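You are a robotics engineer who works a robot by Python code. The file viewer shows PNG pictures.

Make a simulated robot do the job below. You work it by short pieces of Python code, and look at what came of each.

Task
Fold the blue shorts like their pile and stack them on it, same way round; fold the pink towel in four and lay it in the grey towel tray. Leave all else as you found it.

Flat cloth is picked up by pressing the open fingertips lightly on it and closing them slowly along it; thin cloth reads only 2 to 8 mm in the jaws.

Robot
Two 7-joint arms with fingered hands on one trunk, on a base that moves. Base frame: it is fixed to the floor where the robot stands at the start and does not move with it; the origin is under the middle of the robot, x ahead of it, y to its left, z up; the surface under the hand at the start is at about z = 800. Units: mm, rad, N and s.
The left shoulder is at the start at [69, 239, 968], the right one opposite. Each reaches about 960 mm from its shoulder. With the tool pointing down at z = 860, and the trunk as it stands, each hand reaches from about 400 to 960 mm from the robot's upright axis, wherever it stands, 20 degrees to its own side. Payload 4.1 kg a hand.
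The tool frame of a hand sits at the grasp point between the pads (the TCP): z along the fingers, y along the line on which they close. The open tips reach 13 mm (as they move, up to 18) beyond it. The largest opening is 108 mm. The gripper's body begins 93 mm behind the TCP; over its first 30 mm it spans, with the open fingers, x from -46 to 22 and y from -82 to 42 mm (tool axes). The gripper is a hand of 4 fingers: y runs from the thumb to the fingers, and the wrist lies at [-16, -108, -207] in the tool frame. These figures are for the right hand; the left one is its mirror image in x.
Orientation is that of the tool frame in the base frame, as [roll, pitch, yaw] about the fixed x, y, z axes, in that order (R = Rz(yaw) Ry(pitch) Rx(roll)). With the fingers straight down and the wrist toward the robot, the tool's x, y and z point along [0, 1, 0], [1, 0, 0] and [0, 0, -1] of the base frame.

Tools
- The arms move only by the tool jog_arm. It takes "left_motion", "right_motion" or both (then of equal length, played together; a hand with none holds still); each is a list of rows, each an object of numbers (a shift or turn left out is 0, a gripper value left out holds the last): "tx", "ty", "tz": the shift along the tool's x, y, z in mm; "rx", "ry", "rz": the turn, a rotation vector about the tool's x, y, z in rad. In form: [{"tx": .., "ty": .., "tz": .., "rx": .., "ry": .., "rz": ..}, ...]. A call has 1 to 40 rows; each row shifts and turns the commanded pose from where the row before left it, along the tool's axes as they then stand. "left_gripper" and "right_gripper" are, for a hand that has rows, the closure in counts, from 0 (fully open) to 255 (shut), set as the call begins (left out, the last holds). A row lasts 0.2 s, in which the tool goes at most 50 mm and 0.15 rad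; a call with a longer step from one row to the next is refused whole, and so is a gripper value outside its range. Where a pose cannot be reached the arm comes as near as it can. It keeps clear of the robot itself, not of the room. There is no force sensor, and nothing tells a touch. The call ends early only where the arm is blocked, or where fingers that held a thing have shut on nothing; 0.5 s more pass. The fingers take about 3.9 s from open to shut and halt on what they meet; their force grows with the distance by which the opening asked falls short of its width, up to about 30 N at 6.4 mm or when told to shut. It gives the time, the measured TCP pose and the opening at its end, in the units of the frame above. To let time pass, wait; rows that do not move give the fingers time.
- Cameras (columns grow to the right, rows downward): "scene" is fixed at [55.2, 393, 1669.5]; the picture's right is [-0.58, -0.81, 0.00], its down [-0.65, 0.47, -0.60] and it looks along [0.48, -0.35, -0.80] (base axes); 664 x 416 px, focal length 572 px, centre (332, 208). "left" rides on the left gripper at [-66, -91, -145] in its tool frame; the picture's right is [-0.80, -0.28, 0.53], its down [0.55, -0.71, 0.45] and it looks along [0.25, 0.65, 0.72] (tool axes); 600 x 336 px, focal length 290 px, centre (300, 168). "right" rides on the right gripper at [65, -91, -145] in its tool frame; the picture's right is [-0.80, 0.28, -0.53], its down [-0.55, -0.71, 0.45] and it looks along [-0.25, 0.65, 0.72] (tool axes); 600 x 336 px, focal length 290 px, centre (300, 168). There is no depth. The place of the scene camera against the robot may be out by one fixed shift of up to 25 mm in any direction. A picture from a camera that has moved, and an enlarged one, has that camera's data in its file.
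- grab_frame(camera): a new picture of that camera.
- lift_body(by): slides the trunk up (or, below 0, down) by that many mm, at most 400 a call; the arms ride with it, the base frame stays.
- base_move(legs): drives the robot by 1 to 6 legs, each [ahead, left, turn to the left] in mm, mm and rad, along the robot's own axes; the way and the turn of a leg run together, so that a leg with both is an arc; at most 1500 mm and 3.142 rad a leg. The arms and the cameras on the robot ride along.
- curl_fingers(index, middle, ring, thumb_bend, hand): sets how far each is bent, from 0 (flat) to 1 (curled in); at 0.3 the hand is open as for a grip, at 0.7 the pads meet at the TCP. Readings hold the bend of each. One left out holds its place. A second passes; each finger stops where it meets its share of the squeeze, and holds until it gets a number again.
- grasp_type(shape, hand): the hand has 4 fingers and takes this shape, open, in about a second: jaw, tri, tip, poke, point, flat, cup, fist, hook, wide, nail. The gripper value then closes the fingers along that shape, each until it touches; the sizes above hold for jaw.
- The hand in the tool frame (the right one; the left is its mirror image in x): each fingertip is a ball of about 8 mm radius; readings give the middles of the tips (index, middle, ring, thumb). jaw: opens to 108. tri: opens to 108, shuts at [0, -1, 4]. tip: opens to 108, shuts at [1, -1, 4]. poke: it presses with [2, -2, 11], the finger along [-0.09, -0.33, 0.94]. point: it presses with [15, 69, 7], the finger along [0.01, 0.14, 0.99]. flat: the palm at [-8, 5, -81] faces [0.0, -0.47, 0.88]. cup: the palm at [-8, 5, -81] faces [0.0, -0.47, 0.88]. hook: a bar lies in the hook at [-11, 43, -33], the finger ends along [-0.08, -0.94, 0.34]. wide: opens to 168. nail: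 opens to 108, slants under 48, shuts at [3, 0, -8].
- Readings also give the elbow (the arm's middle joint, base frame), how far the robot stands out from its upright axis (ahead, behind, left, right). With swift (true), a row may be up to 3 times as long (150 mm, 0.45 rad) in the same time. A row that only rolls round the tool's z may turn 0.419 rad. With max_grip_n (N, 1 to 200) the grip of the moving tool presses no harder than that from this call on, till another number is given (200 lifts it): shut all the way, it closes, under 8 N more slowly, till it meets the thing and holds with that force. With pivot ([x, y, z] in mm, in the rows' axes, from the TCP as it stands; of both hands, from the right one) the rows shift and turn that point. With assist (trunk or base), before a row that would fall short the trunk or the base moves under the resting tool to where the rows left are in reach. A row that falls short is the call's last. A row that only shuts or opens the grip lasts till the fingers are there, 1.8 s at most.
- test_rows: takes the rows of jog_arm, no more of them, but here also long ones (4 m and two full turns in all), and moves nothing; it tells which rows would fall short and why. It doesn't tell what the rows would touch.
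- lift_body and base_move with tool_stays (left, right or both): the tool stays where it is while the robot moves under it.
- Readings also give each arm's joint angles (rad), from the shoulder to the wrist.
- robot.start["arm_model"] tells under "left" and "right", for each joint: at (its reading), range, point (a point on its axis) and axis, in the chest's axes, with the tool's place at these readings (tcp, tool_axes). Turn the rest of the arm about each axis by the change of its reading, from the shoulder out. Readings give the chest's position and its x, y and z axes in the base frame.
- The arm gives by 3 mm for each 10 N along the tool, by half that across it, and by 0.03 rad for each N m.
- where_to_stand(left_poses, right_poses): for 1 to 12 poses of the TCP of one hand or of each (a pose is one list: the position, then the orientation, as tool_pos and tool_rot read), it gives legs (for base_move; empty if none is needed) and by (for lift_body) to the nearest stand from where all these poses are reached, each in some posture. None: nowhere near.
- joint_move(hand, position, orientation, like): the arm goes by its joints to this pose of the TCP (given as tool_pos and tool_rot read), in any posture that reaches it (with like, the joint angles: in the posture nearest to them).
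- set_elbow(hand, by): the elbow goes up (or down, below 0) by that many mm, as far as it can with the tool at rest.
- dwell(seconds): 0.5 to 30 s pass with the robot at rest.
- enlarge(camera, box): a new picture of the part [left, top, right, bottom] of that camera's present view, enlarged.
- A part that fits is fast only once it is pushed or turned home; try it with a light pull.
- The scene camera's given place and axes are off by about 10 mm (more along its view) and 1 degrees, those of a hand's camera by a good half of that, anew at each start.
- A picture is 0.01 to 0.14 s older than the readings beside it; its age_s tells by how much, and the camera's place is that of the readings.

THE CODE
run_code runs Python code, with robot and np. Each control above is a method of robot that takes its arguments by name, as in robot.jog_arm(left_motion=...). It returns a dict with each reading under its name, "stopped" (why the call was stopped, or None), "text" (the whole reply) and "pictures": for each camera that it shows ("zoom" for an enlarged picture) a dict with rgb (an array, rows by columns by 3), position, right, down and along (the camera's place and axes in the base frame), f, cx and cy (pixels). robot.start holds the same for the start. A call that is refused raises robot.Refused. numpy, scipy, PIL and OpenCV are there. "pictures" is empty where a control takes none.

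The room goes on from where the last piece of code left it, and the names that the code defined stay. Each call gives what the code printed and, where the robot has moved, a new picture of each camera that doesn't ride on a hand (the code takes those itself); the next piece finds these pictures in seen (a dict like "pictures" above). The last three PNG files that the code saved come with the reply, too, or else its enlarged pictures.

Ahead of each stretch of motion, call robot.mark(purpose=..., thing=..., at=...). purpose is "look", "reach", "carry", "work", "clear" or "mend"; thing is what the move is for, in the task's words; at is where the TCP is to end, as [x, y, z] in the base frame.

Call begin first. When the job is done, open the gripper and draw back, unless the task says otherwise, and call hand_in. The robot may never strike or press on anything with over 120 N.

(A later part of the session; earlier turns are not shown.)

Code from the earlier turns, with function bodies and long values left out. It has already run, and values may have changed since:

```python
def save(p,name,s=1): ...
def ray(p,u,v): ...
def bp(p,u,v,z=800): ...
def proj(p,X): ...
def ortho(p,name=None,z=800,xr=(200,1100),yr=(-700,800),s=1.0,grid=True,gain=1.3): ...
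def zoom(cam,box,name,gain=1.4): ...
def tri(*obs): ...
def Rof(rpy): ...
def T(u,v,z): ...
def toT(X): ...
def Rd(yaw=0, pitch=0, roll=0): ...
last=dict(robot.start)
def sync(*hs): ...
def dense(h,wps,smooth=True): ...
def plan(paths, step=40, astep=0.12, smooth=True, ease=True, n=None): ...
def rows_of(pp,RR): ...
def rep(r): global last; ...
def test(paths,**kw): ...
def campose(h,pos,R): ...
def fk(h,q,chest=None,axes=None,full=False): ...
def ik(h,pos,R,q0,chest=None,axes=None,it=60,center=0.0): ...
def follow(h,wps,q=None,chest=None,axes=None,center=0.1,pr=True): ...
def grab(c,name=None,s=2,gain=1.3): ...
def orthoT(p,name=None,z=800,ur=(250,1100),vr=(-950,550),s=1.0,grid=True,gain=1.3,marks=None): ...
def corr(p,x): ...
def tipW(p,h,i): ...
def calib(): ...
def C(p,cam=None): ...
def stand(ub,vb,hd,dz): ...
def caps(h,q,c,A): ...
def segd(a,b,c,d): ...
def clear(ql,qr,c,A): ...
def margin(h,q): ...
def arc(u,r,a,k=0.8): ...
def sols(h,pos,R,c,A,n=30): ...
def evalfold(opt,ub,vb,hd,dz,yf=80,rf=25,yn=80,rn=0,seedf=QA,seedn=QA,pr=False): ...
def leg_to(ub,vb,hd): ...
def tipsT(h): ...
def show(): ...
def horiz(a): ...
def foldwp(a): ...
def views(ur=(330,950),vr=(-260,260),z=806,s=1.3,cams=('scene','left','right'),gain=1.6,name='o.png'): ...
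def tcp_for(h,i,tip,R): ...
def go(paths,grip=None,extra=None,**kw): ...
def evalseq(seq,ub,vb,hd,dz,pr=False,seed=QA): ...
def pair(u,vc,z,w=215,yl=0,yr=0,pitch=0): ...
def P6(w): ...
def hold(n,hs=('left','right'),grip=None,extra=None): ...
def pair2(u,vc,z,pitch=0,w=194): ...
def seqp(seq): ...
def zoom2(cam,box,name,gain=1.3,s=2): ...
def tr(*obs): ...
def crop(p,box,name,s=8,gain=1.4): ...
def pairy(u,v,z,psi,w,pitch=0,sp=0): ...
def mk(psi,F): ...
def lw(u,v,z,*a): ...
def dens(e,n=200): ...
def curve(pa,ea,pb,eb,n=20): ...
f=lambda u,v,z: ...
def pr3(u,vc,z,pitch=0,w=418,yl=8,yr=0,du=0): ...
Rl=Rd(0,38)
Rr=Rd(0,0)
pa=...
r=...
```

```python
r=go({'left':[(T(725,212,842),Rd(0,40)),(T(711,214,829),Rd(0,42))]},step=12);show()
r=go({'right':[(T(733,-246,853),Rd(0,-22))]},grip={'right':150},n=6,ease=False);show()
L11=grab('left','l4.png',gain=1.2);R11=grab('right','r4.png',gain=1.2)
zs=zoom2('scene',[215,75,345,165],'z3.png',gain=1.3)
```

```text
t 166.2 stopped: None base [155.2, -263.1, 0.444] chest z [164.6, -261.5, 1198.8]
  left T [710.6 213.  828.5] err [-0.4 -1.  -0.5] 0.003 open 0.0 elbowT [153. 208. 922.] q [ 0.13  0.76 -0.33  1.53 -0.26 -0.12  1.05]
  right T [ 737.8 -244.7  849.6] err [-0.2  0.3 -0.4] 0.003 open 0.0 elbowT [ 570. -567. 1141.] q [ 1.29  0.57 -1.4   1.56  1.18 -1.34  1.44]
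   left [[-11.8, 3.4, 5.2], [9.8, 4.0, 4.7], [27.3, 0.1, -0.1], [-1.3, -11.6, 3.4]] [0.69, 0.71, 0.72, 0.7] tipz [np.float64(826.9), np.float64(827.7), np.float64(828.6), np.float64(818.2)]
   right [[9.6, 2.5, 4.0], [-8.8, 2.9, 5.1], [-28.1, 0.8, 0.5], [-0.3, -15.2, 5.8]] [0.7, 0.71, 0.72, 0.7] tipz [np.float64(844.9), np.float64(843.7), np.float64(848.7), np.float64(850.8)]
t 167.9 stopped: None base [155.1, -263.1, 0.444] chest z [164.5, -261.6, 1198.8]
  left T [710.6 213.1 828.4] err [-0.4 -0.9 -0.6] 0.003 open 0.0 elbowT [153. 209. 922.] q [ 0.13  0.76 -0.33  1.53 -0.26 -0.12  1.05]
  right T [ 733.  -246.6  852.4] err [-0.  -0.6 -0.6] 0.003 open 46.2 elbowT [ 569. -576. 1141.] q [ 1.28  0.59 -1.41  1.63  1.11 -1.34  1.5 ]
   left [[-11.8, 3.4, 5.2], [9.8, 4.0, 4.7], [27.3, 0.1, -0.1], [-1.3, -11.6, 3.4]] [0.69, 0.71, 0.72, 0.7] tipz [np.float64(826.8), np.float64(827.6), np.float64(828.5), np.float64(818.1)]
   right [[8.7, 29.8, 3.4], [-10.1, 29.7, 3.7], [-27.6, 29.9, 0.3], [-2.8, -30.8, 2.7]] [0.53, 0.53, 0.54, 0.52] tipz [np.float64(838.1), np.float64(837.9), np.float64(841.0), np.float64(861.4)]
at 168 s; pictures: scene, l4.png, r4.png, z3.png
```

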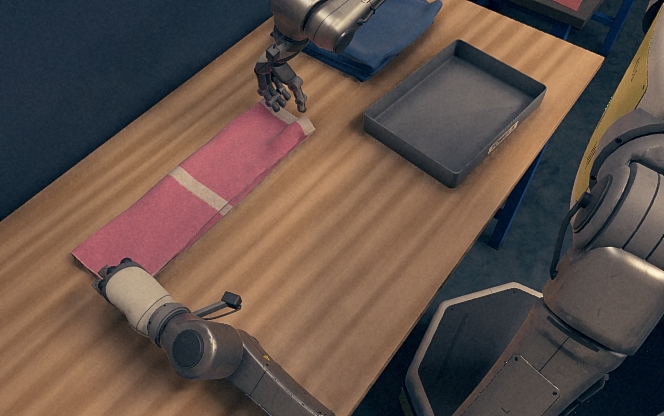

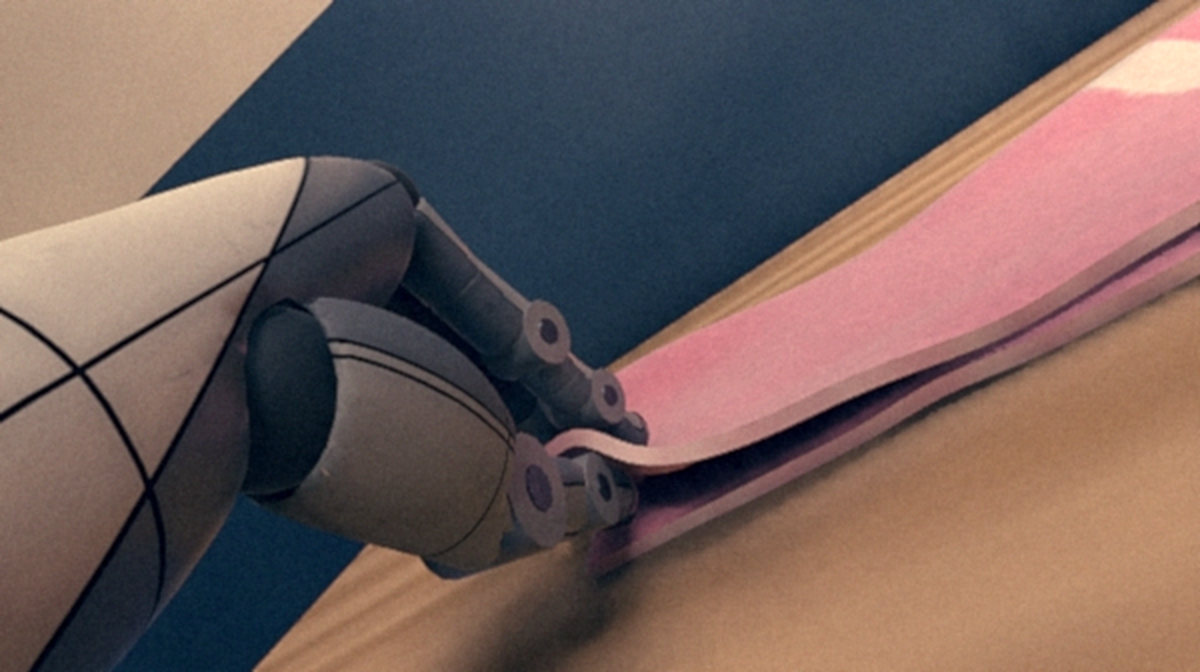

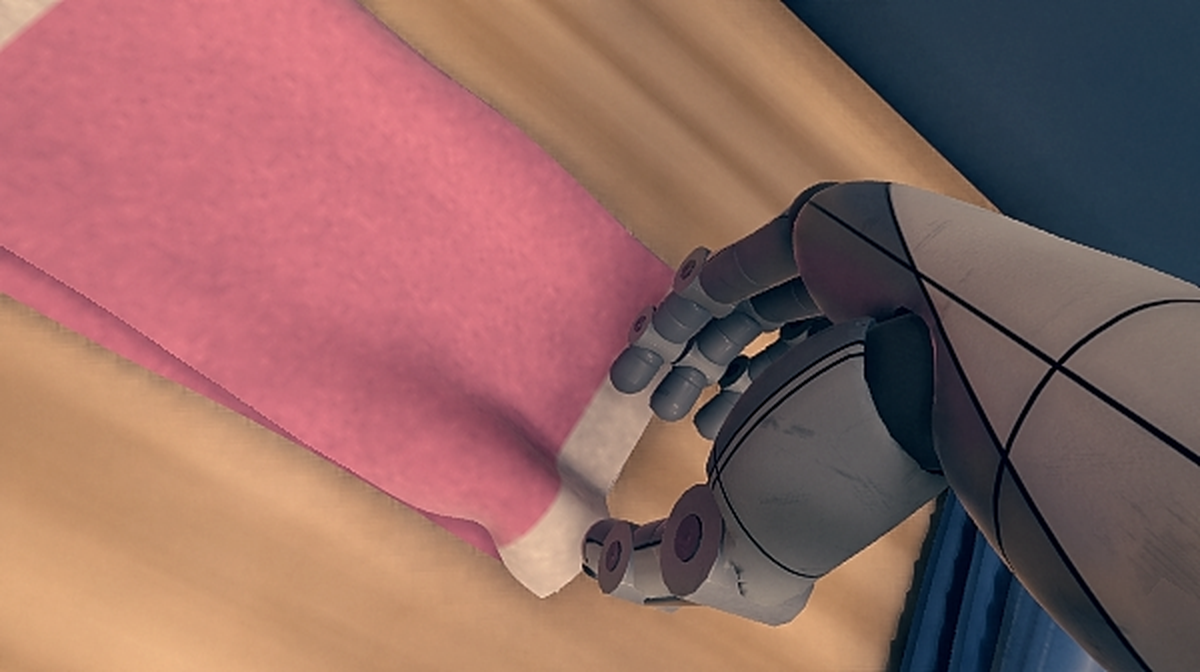

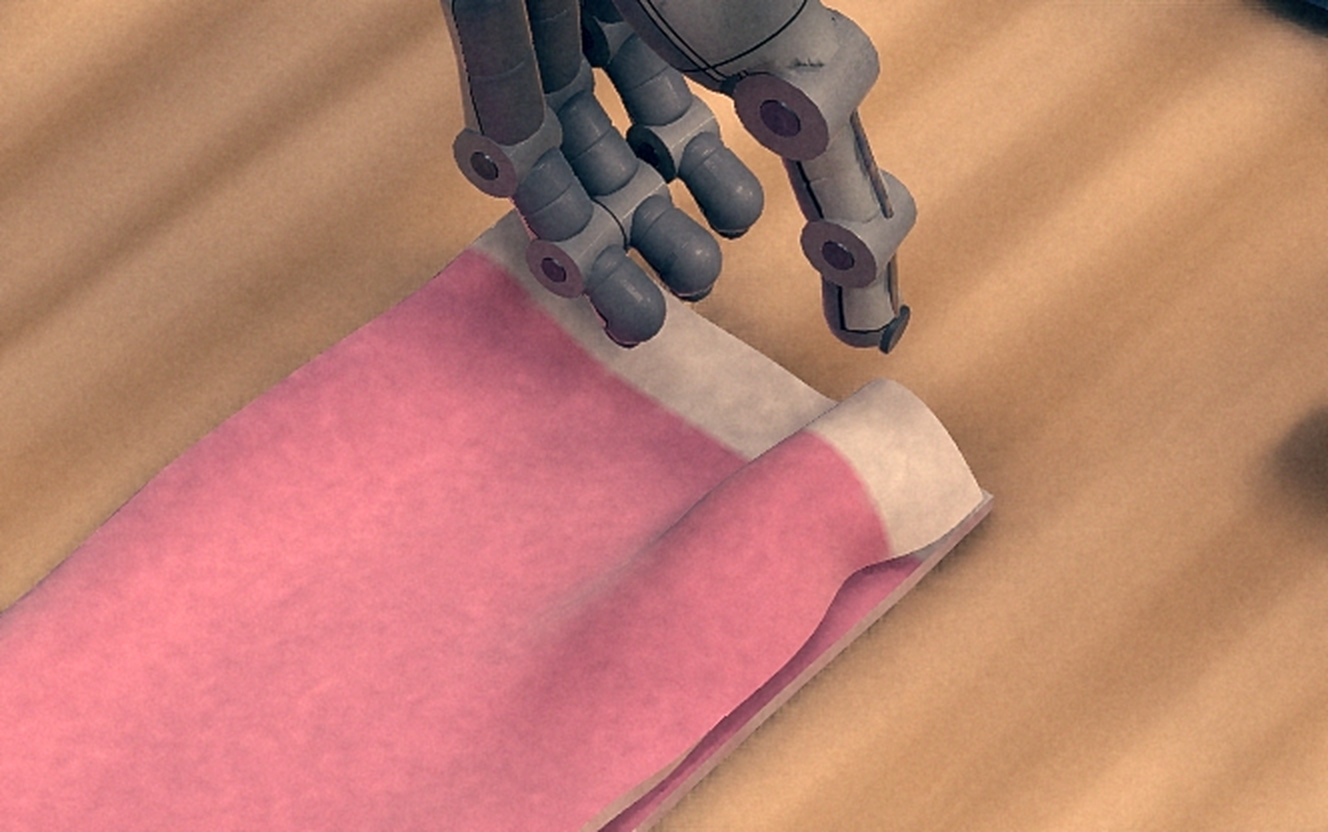

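```python
robot.mark(purpose='clear',thing='pink towel',at=T(540,330,930).round().tolist())
r=go({'left':[(T(711,214,835),Rd(0,42))]},grip={'left':175},n=5,ease=False);show()
pa={'left':[(T(672,216,835),Rd(0,42)),(T(620,250,880),Rd(0,30)),(T(520,340,950),Rd(0,10))],'right':[(T(735,-235,875),Rd(5,-18)),(T(745,-170,900),Rd(35,-10)),(T(757,-40,890),Rd(88,0))]}
r=test(pa,step=30)
if 'short' not in r['text']:
    robot.mark(purpose='reach',thing='pink towel',at=T(757,-18,820).round().tolist())
    r=go(pa,step=30,grip={'right':62});show()
    R11=grab('right','r4.png',gain=1.2)
    o=views(s=1.3,z=806,ur=(620,920),vr=(-320,280),gain=1.3,cams=('scene','right'))
    zs=zoom2('scene',[50,80,350,310],'z3.png',gain=1.3)
```

```text
t 169.2 stopped: None base [155.1, -263.1, 0.444] chest z [164.5, -261.6, 1198.8]
  left T [711.  212.6 834.7] err [ 0.  -1.4 -0.3] 0.003 open 33.8 elbowT [153. 212. 925.] q [ 0.14  0.78 -0.33  1.55 -0.26 -0.14  1.06]
  right T [ 732.3 -246.3  852.5] err [-0.7 -0.3 -0.5] 0.0 open 46.2 elbowT [ 569. -576. 1141.] q [ 1.28  0.59 -1.41  1.63  1.11 -1.35  1.5 ]
   left [[-8.9, 24.9, 4.2], [9.8, 25.1, 4.1], [26.6, 24.9, -0.4], [2.4, -27.2, 3.3]] [0.58, 0.57, 0.57, 0.57] tipz [np.float64(848.3), np.float64(848.4), np.float64(851.6), np.float64(814.0)]
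   right [[8.7, 29.8, 3.4], [-10.1, 29.7, 3.7], [-27.6, 29.9, 0.3], [-2.8, -30.8, 2.7]] [0.53, 0.53, 0.54, 0.52] tipz [np.float64(838.2), np.float64(838.0), np.float64(841.0), np.float64(861.5)]
rows 15 every row is in reach
left fingertips at the last pose, as now bent (base frame): [[420.0, 479.0, 950.0], [415.0, 497.0, 950.0], [409.0, 513.0, 954.0], [369.0, 474.0, 942.0]]
right fingertips at the last pose, as now bent (base frame): [[716.0, 216.0, 885.0], [735.0, 221.0, 885.0], [752.0, 225.0, 889.0], [744.0, 160.0, 886.0]]
t 173.4 stopped: None base [155.1, -263.1, 0.444] chest z [163.6, -260.3, 1198.9]
  left T [522.7 340.3 950.4] err [2.7 0.3 0.4] 0.004 open 33.8 elbowT [  84.  312. 1311.] q [ 0.19  1.92 -0.85  1.96  0.63 -0.06  1.12]
  right T [756.2 -40.2 889.2] err [-0.8 -0.2 -0.8] 0.008 open 80.6 elbowT [ 563. -426. 1146.] q [ 1.4   0.22 -1.26  1.04  1.64 -0.88 -0.4 ]
   left [[-8.9, 24.9, 4.2], [9.8, 25.1, 4.1], [26.6, 24.9, -0.4], [2.4, -27.2, 3.3]] [0.58, 0.57, 0.57, 0.57] tipz [np.float64(950.6), np.float64(950.7), np.float64(955.0), np.float64(942.4)]
   right [[9.5, 47.4, 3.4], [-9.8, 47.6, 4.2], [-28.3, 48.8, 0.0], [-5.5, -49.1, 3.0]] [0.4, 0.4, 0.4, 0.4] tipz [np.float64(885.6), np.float64(884.8), np.float64(889.0), np.float64(886.4)]
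at 173 s; pictures: scene, r4.png, o.png, z3.png
```

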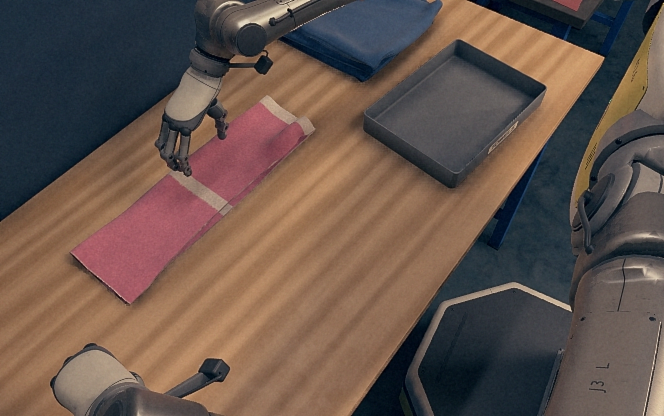

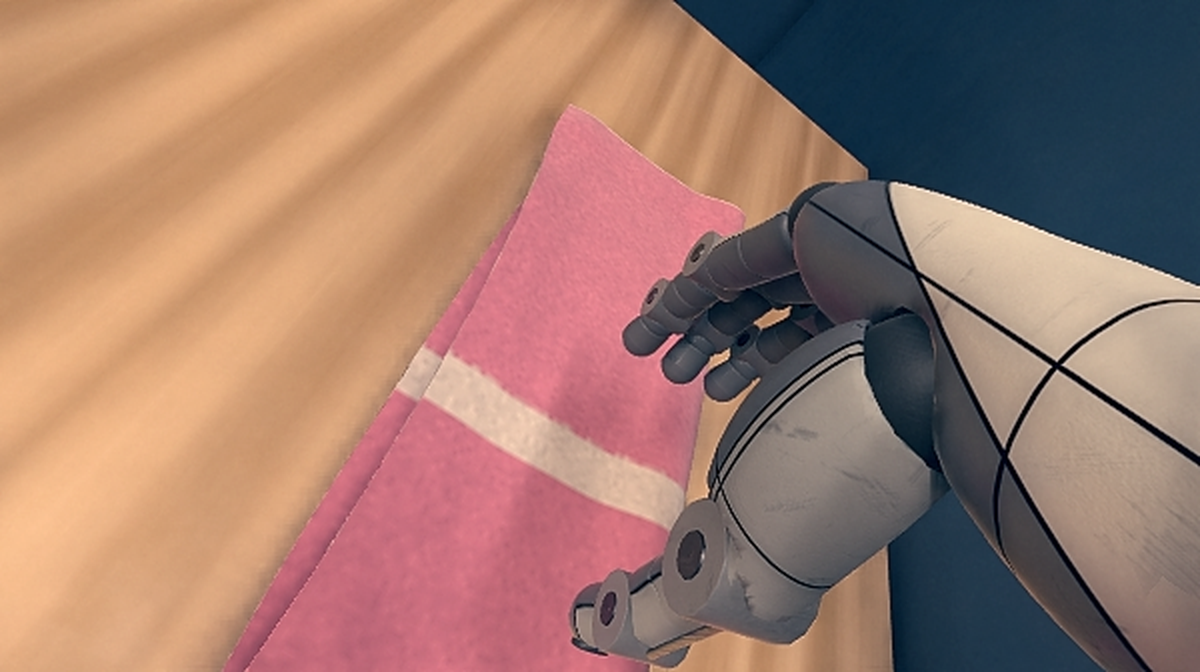

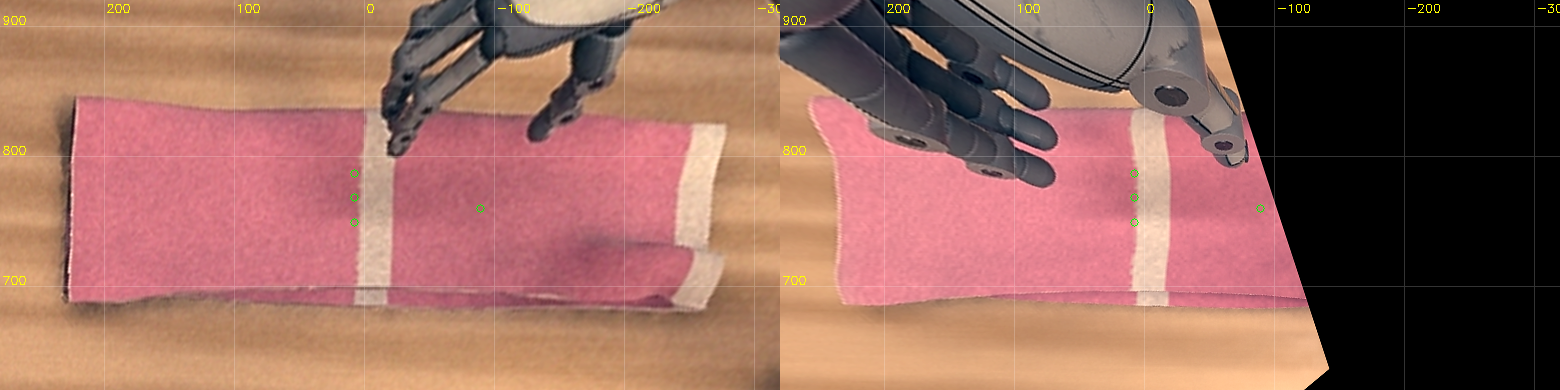

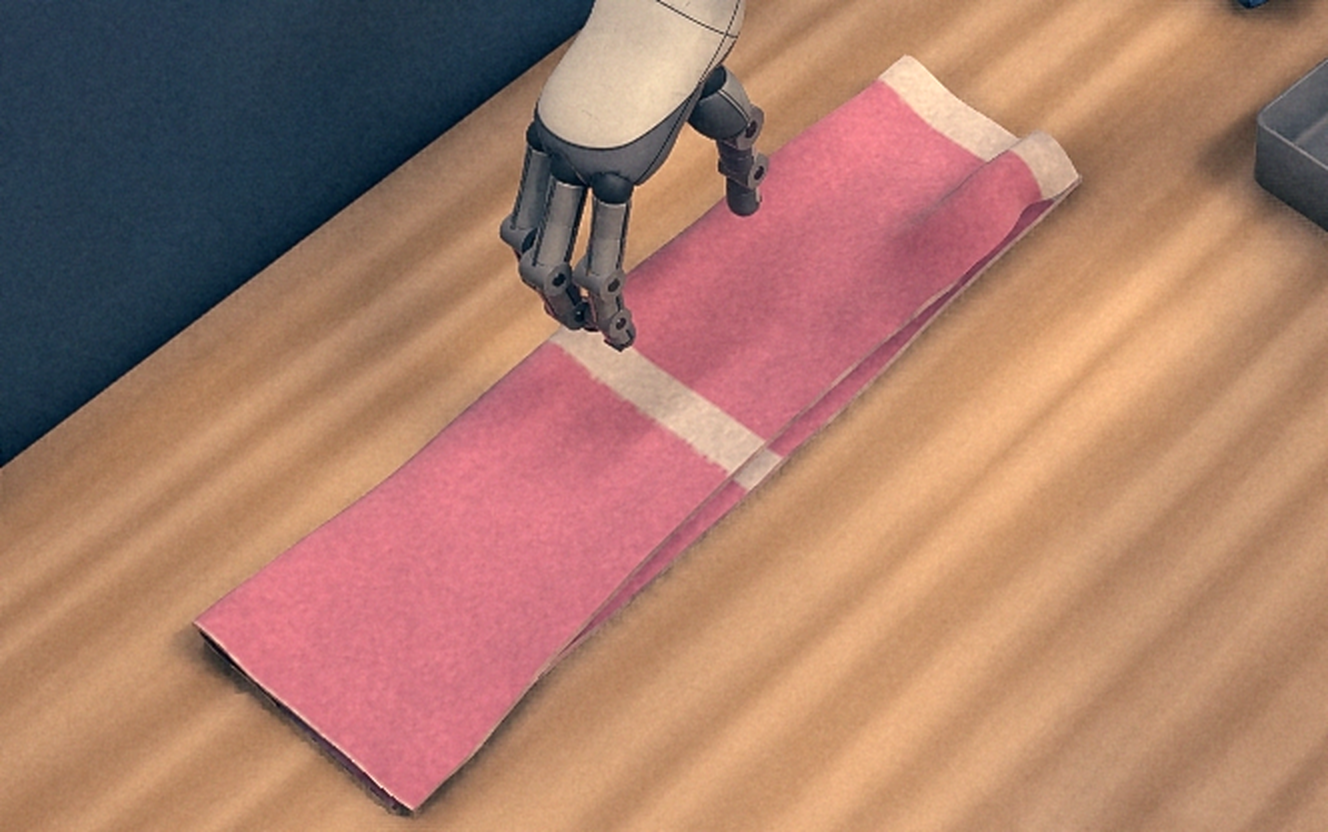

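```python
zt=zoom2('scene',[350,30,560,195],'z1.png',gain=1.6)
orthoT(C(zt),'o.png',z=852,ur=(300,650),vr=(-680,-250),s=2.5,gain=1.7)
Rr=Rd(84)
path=[(T(757,-18,818),Rd(90)),(T(750,-25,1000),Rd(90)),(T(700,-120,1105),Rd(88)),(T(560,-300,1105),Rr),(T(485,-345,1060),Rr),(T(478,-420,1000),Rd(84,5)),(T(468,-500,920),Rd(84,10)),(T(463,-545,835),Rd(84,15))]
r=test({'right':path},step=35)
q=follow('right',path,pr=False);print(q.round(2))
```

```text
rows 31 right hand would fall short: row 22, 23, 24, 25, 26, 27 (row 22: joint 4, 5 at its end (1 is at the shoulder); short by 10.0 mm and 0.0 rad; another posture of the arm reaches the last pose; with assist the robot looks for a place from which the rows are in reach)
right fingertips at the last pose, as now bent (base frame): [[586.0, -336.0, 843.0], [604.0, -333.0, 843.0], [622.0, -329.0, 847.0], [619.0, -425.0, 819.0]]
[-0.31  1.23 -0.07  2.38  1.75 -0.87 -0.91]
at 173 s; pictures: scene, z1.png, o.png
```

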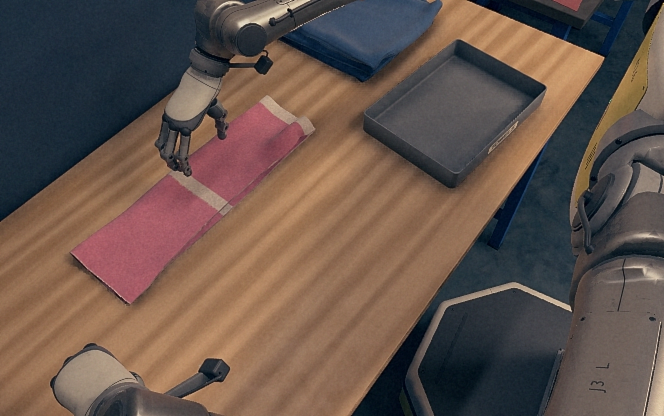

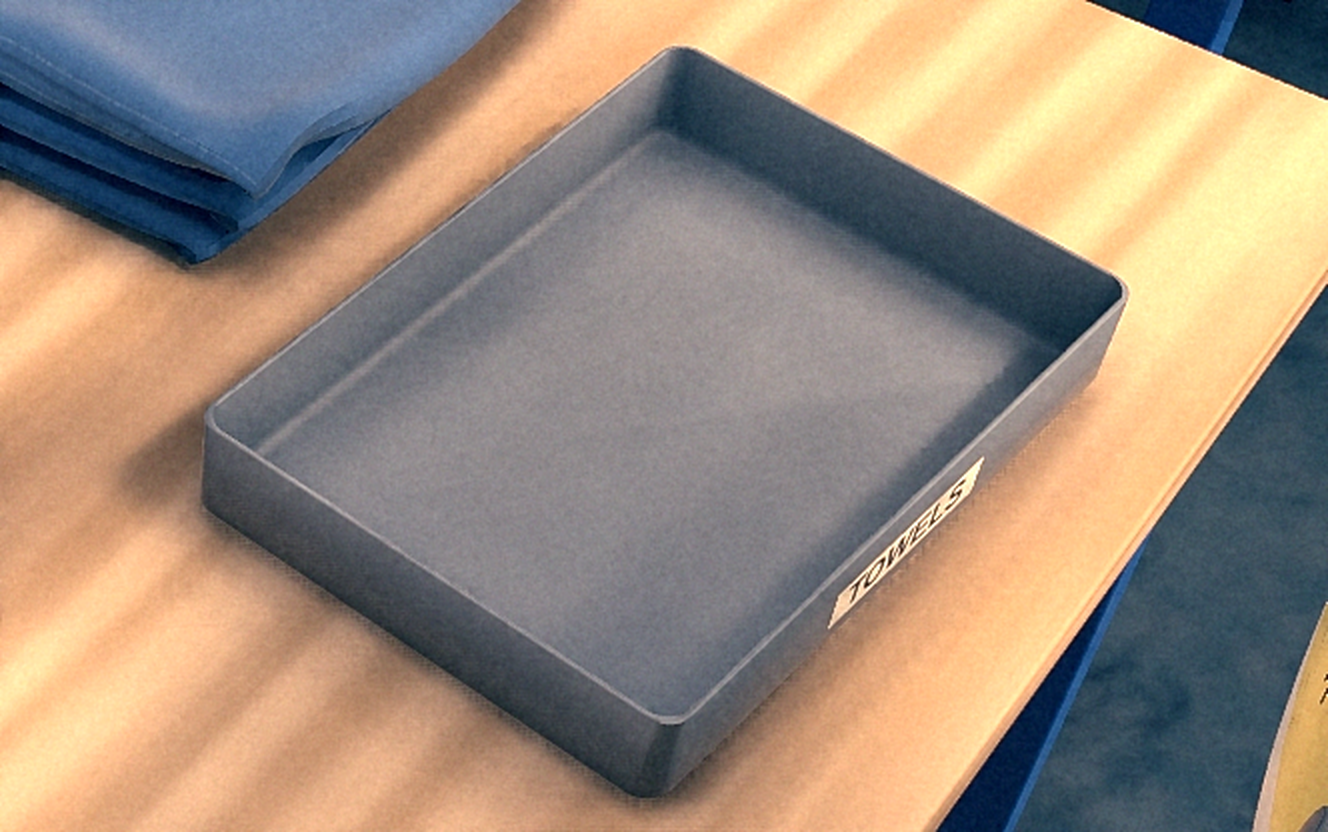

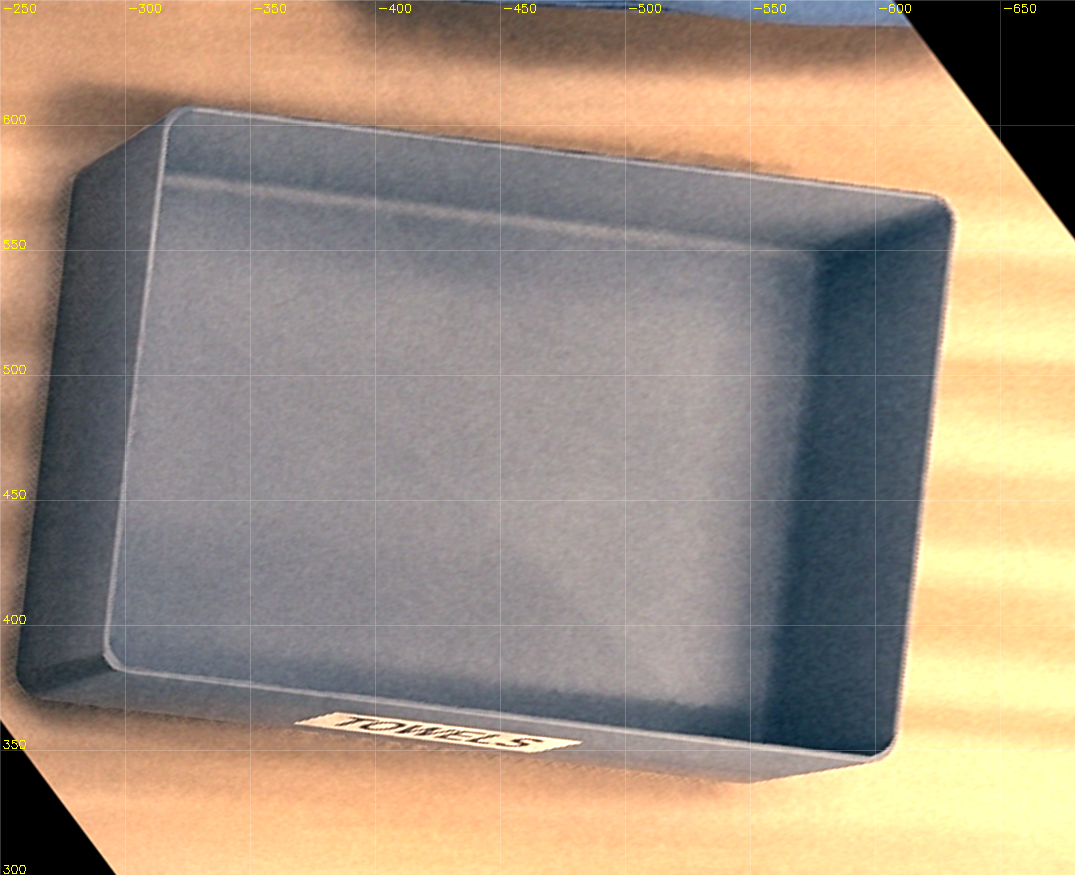

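```python
ax=np.array([-0.116,-0.993]);Lc=np.array([495.5,-304.])
def tp(s,z,pitch=0,du=0): x=Lc+ax*s; return (T(x[0]+du,x[1],z),Rd(83.4,pitch))
lay=[tp(40,1100),tp(40,1045),tp(110,1000,5),tp(200,920,10),tp(240,835,15)]
for ub,vb,hd in [(0,-300,0),(-10,-200,0),(20,-150,0),(-30,-300,0),(0,-300,-10),(20,-250,-10)]:
    c,A=stand(ub,vb,hd,230);q=np.array([1.5,0.9,-1.5,1.9,1.5,-0.7,-0.2]);out=[]
    for p,R in lay:
        q,e,a=ik('right',p,R,q,c,A,center=0.1);out.append((round(e),q[3].round(2),q[5].round(2),round(margin('right',q),2)))
    print(ub,vb,hd,np.array(out).tolist(),toT(fk('right',q,c,A,True)[2][3]).round())
Rr=Rd(90)
pa={'right':[(T(756,-18,828),Rr),(T(756,-18,816),Rr)]}
r=test(pa,step=15)
if 'short' not in r['text']:
    r=go(pa,step=15);show()
```

```text
0 -300 0 [[0.0, 2.29, -0.83, 0.22], [0.0, 2.32, -0.77, 0.19], [0.0, 2.38, -0.66, 0.13], [0.0, 2.31, -0.54, 0.2], [0.0, 2.13, -0.54, 0.38]] [ 237. -890. 1179.]
-10 -200 0 [[0.0, 2.27, -0.89, 0.25], [0.0, 2.3, -0.81, 0.21], [0.0, 2.29, -0.74, 0.23], [0.0, 2.11, -0.73, 0.4], [0.0, 1.89, -0.79, 0.42]] [ 195. -803. 1189.]
20 -150 0 [[0.0, 2.34, -0.91, 0.18], [0.0, 2.38, -0.82, 0.14], [0.0, 2.31, -0.76, 0.2], [0.0, 2.09, -0.78, 0.4], [0.0, 1.84, -0.85, 0.26]] [ 203. -759. 1217.]
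-30 -300 0 [[0.0, 2.19, -0.86, 0.32], [0.0, 2.22, -0.8, 0.29], [0.0, 2.28, -0.69, 0.23], [0.0, 2.21, -0.6, 0.3], [0.0, 2.04, -0.61, 0.47]] [ 220. -883. 1163.]
0 -300 -10 [[0.0, 2.14, -0.86, 0.37], [0.0, 2.17, -0.81, 0.34], [0.0, 2.24, -0.73, 0.27], [0.0, 2.19, -0.67, 0.32], [0.0, 2.03, -0.68, 0.48]] [ 208. -890. 1133.]
20 -250 -10 [[0.0, 2.23, -0.86, 0.28], [0.0, 2.27, -0.8, 0.25], [0.0, 2.3, -0.74, 0.21], [0.0, 2.2, -0.71, 0.32], [0.0, 2.01, -0.74, 0.5]] [ 193. -857. 1146.]
rows 7 every row is in reach
right fingertips at the last pose, as now bent (base frame): [[703.0, 253.0, 811.0], [721.0, 258.0, 811.0], [738.0, 265.0, 816.0], [746.0, 165.0, 813.0]]
t 175.3 stopped: None base [155.1, -263.1, 0.444] chest z [162.6, -260.9, 1199.1]
  left T [521.9 339.7 950.7] err [ 1.9 -0.3  0.7] 0.004 open 33.8 elbowT [  84.  312. 1310.] q [ 0.2   1.92 -0.85  1.96  0.66 -0.07  1.09]
  right T [755.7 -17.1 817.8] err [-0.3  0.9  1.8] 0.009 open 80.3 elbowT [ 531. -365. 1107.] q [ 1.34  0.02 -1.2   0.7   1.67 -0.88 -0.68]
   left [[-8.9, 24.9, 4.2], [9.8, 25.1, 4.1], [26.6, 24.9, -0.4], [2.4, -27.2, 3.3]] [0.58, 0.57, 0.57, 0.57] tipz [np.float64(950.9), np.float64(950.9), np.float64(955.3), np.float64(942.8)]
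   right [[9.5, 47.4, 3.4], [-9.8, 47.6, 4.2], [-28.3, 48.8, 0.0], [-5.5, -49.1, 3.0]] [0.4, 0.4, 0.4, 0.4] tipz [np.float64(814.7), np.float64(814.0), np.float64(818.2), np.float64(814.5)]
at 175 s; pictures: scene
```

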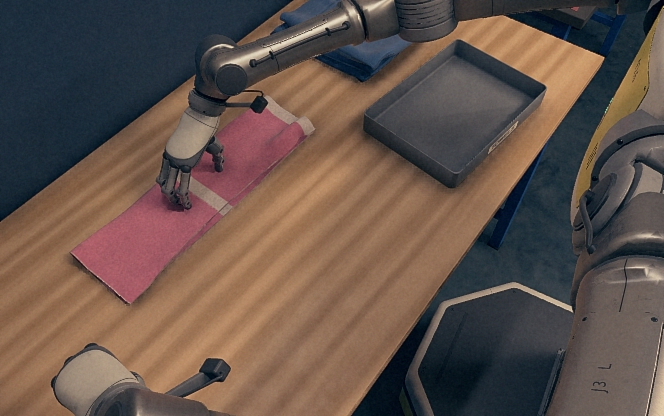

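```python
r=go({'right':[(T(756,-18,814.8),Rr)]},grip={'right':255},n=14,ease=False,extra={'max_grip_n':28});show()
R11=grab('right','r4.png',gain=1.2)
o=views(s=1.3,z=806,ur=(620,920),vr=(-320,280),gain=1.3,cams=('scene','right'))
zs=zoom2('scene',[50,80,350,310],'z3.png',gain=1.3)
```

```text
t 182.4 stopped: None base [155.1, -263.1, 0.444] chest z [162.2, -261.4, 1199.0]
  left T [520.9 339.6 950.5] err [ 0.9 -0.4  0.5] 0.004 open 33.8 elbowT [  84.  312. 1310.] q [ 0.19  1.92 -0.85  1.96  0.64 -0.06  1.1 ]
  right T [756.6 -18.  818.3] err [ 0.6 -0.   3.5] 0.007 open 0.0 elbowT [ 530. -363. 1108.] q [ 1.34  0.01 -1.2   0.69  1.66 -0.88 -0.68]
   left [[-8.9, 24.9, 4.2], [9.8, 25.1, 4.1], [26.6, 24.9, -0.4], [2.4, -27.2, 3.3]] [0.58, 0.57, 0.57, 0.57] tipz [np.float64(950.7), np.float64(950.7), np.float64(955.1), np.float64(942.6)]
   right [[9.2, 0.7, 4.4], [-8.2, 1.1, 4.4], [-26.9, 0.9, 1.0], [-1.4, -19.6, 2.9]] [0.71, 0.71, 0.71, 0.62] tipz [np.float64(813.9), np.float64(813.9), np.float64(817.4), np.float64(815.4)]
at 182 s; pictures: scene, r4.png, o.png, z3.png
```

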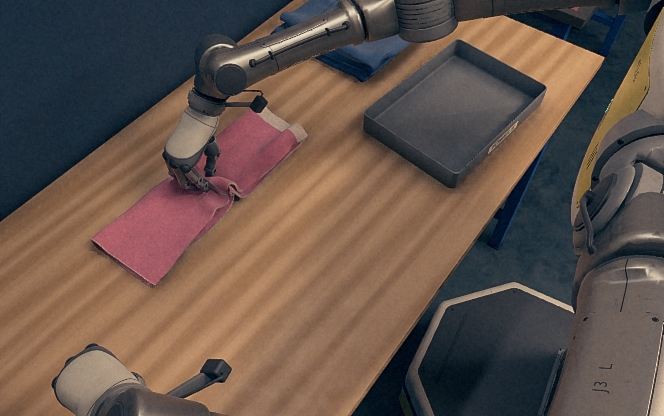

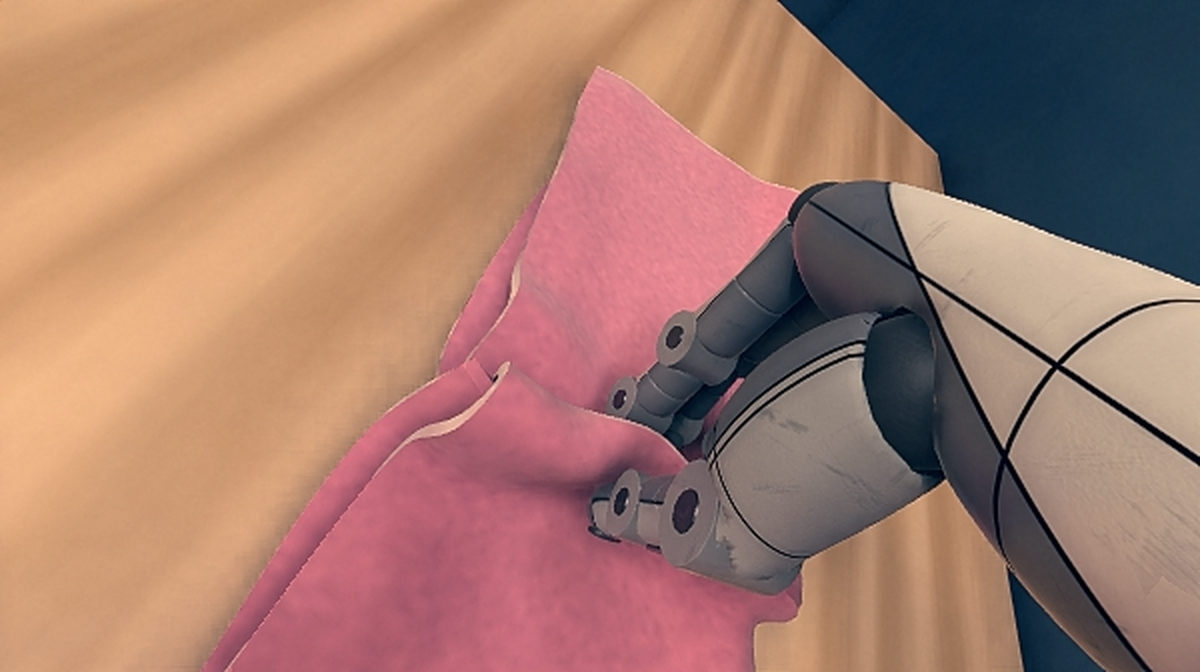

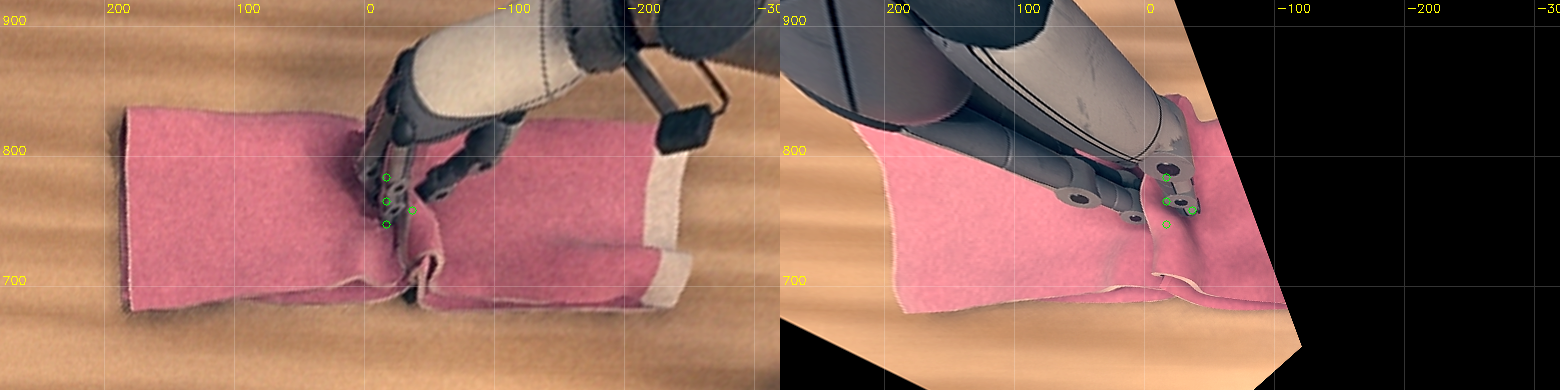

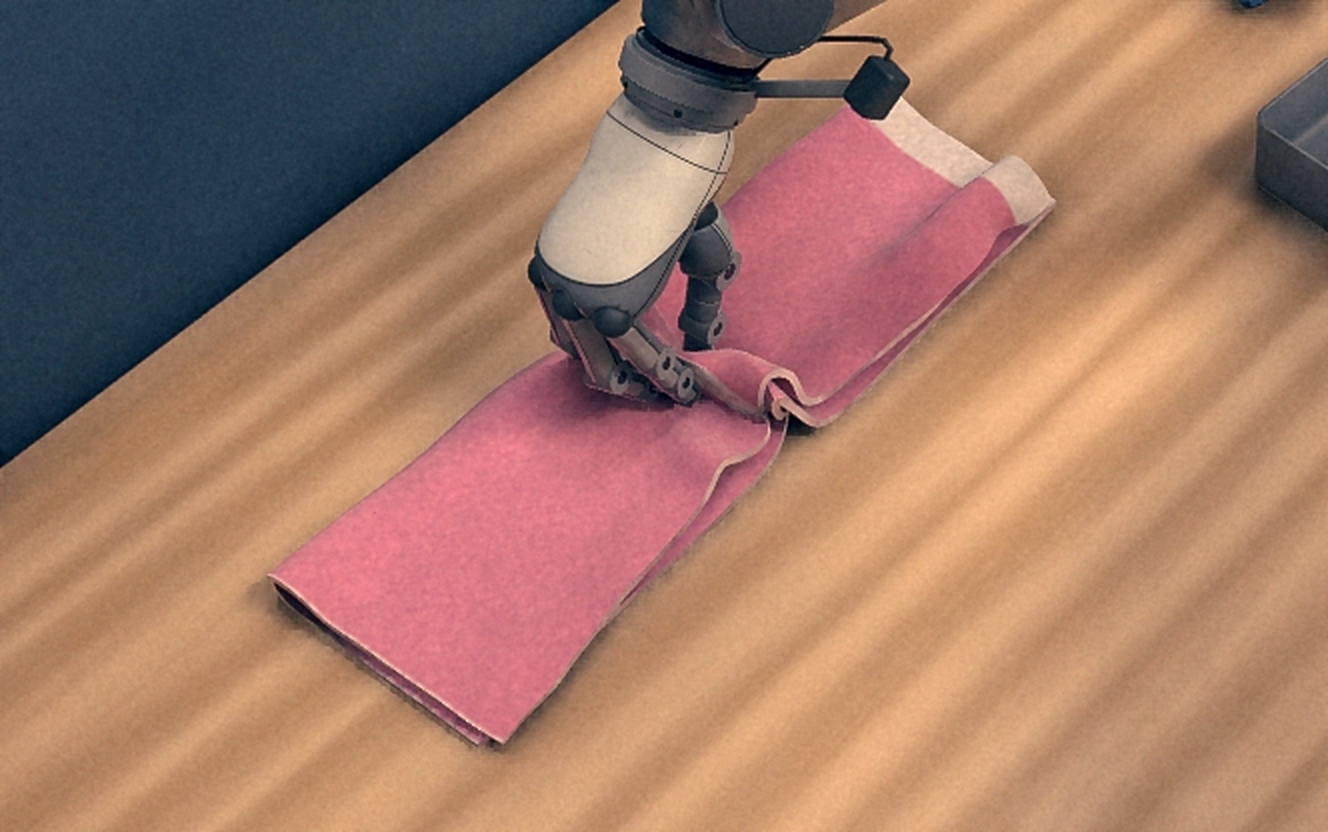

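```python
pa={'right':[(T(756,-18,900),Rr),(T(750,-20,1000),Rr),(T(735,-35,1075),Rd(89))]}
r=test(pa,step=22)
if 'short' not in r['text']:
    robot.mark(purpose='work',thing='pink towel',at=T(735,-35,1075).round().tolist())
    r=go(pa,step=22);show()
    R11=grab('right','r4.png',gain=1.2);L11=grab('left','l4.png',gain=1.2)
    zs=zoom2('scene',[90,60,310,220],'z3.png',gain=1.3)
```

```text
rows 13 every row is in reach
right fingertips at the last pose, as now bent (base frame): [[701.0, 186.0, 1070.0], [718.0, 190.0, 1070.0], [736.0, 196.0, 1073.0], [717.0, 169.0, 1071.0]]
t 185.5 stopped: None base [155.1, -263.1, 0.444] chest z [163.5, -260.3, 1196.8]
  left T [521.8 340.3 950.1] err [1.8 0.3 0.1] 0.006 open 33.8 elbowT [  84.  312. 1311.] q [ 0.2   1.92 -0.85  1.96  0.66 -0.06  1.09]
  right T [ 733.3  -35.3 1074.7] err [-1.7 -0.3 -0.3] 0.004 open 0.0 elbowT [ 572. -444. 1254.] q [ 1.64  0.35 -1.18  1.21  1.76 -1.06 -0.26]
   left [[-8.9, 24.9, 4.2], [9.8, 25.1, 4.1], [26.6, 24.9, -0.4], [2.4, -27.2, 3.3]] [0.58, 0.57, 0.57, 0.57] tipz [np.float64(950.3), np.float64(950.3), np.float64(954.6), np.float64(942.2)]
   right [[9.2, 0.7, 4.4], [-7.1, 1.9, 5.0], [-26.5, 1.8, 1.0], [-1.1, -17.7, 2.6]] [0.71, 0.71, 0.71, 0.62] tipz [np.float64(1070.3), np.float64(1069.7), np.float64(1073.7), np.float64(1072.2)]
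at 188 s; pictures: scene, r4.png, l4.png, z3.png
```

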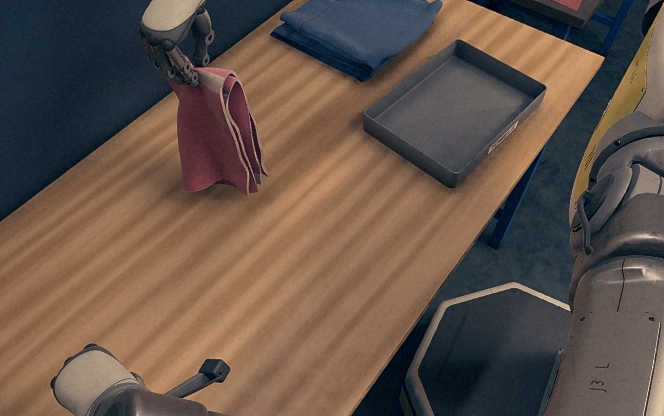

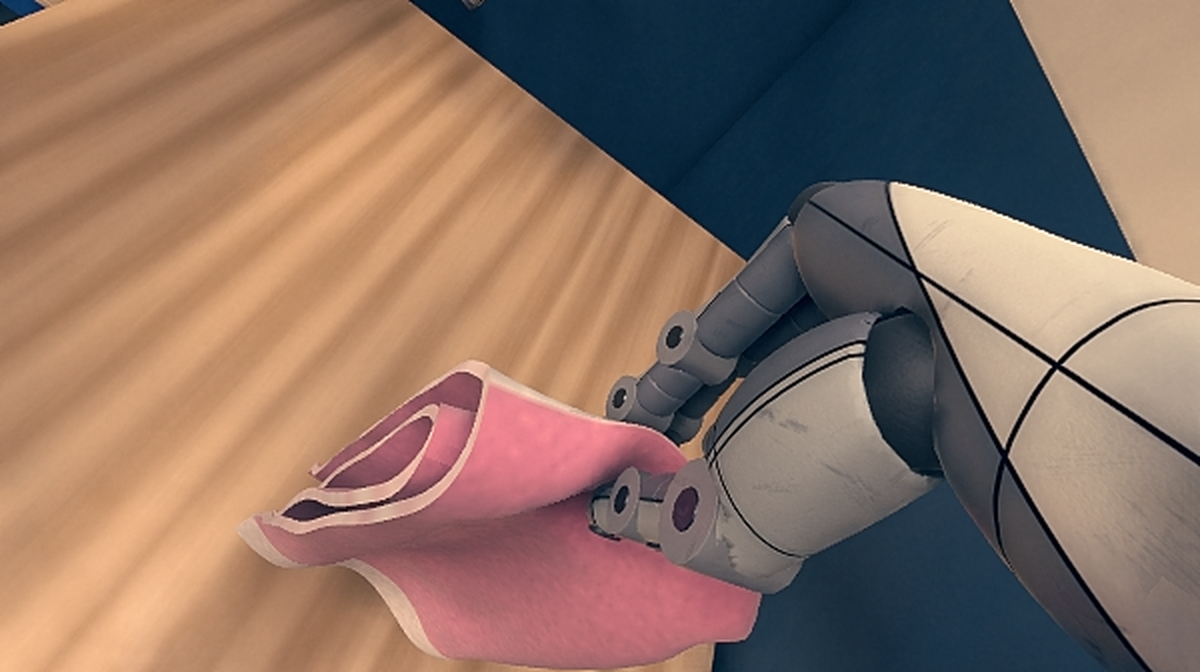

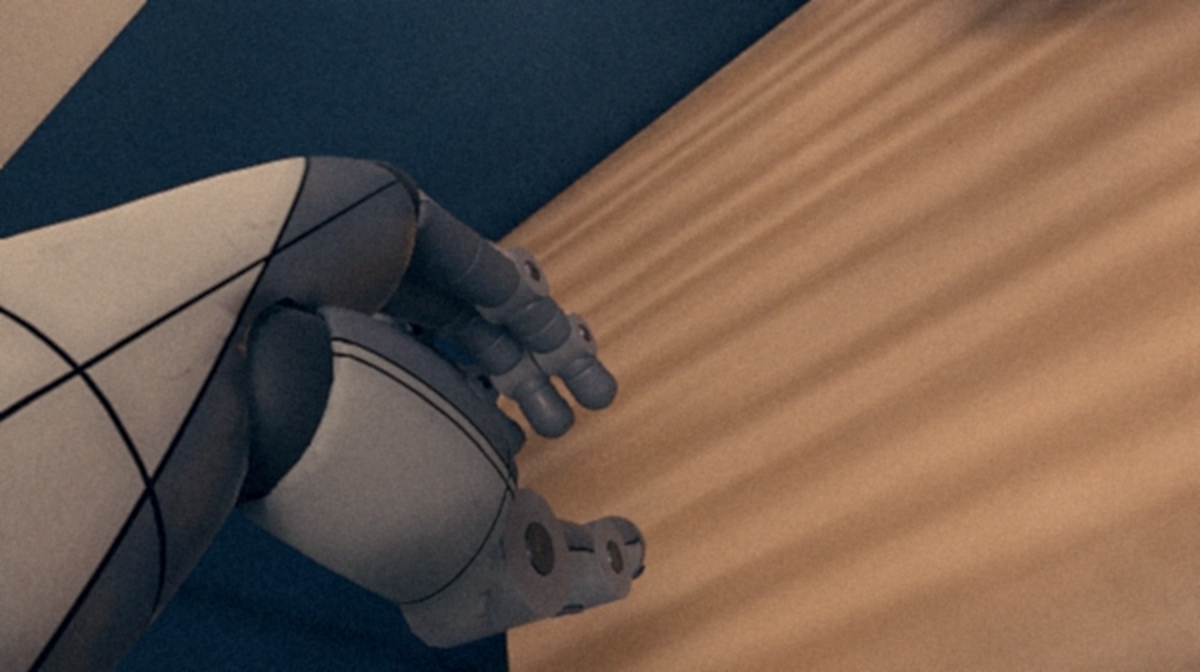

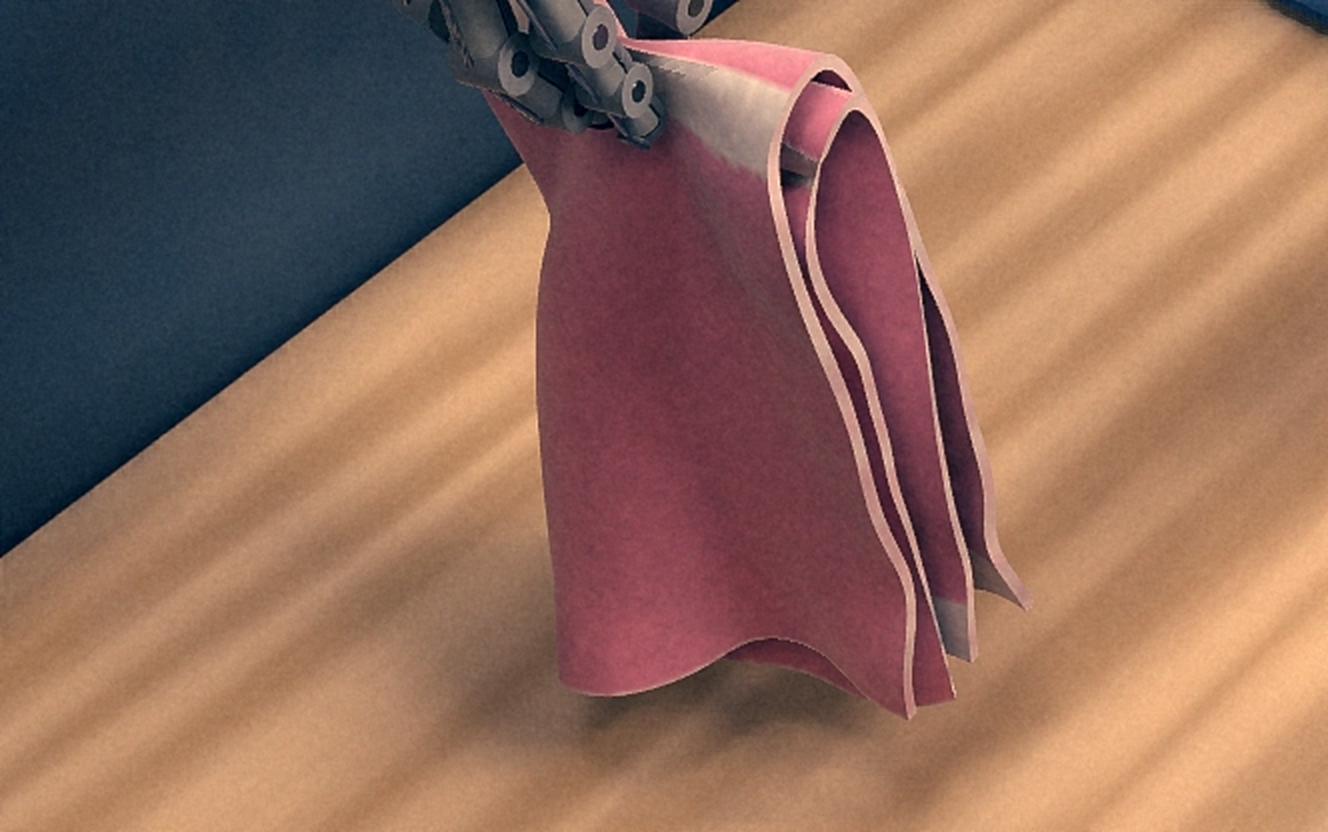

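```python
print(last['text'])
grab('scene','s.png',gain=1.3)
```

```text
time: 185.5
left_tool_pos: [395.3, 481.5, 950.1]
left_tool_rot: [2.969, 0.005, 1.874]
left_opening: 33.8
left_shape: jaw
left_bend: [0.58, 0.57, 0.57, 0.57]
left_fingertips: [[-8.9, 24.9, 4.2], [9.8, 25.1, 4.1], [26.6, 24.9, -0.4], [2.4, -27.2, 3.3]]
left_joint angles: [0.195, 1.922, -0.853, 1.965, 0.658, -0.061, 1.093]
left_elbow: [-14.0, 323.0, 1311.0]
right_tool_pos: [710.0, 186.9, 1074.7]
right_tool_rot: [-3.138, 0.002, -2.852]
right_opening: 0.0
right_shape: jaw
right_bend: [0.71, 0.71, 0.71, 0.62]
right_fingertips: [[9.2, 0.7, 4.4], [-7.1, 1.9, 5.0], [-26.5, 1.8, 1.0], [-1.1, -17.7, 2.6]]
right_joint angles: [1.641, 0.347, -1.175, 1.21, 1.763, -1.061, -0.255]
right_elbow: [679.0, -251.0, 1254.0]
right joints allow a turn about the tool's z of: [2.269, -0.524]
trunk travel left (down, up): [-706.0, 234.0]
robot x, y, heading: [155.1, -263.1, 0.444]
stands out: [740.0, 290.0, 680.0, 300.0]
chest position: [163.5, -260.3, 1196.8]
chest axes: [[0.9026, 0.4306, -0.0038], [-0.4306, 0.9026, -0.0026], [0.0023, 0.004, 1.0]]
at 189 s; pictures: s.png
```

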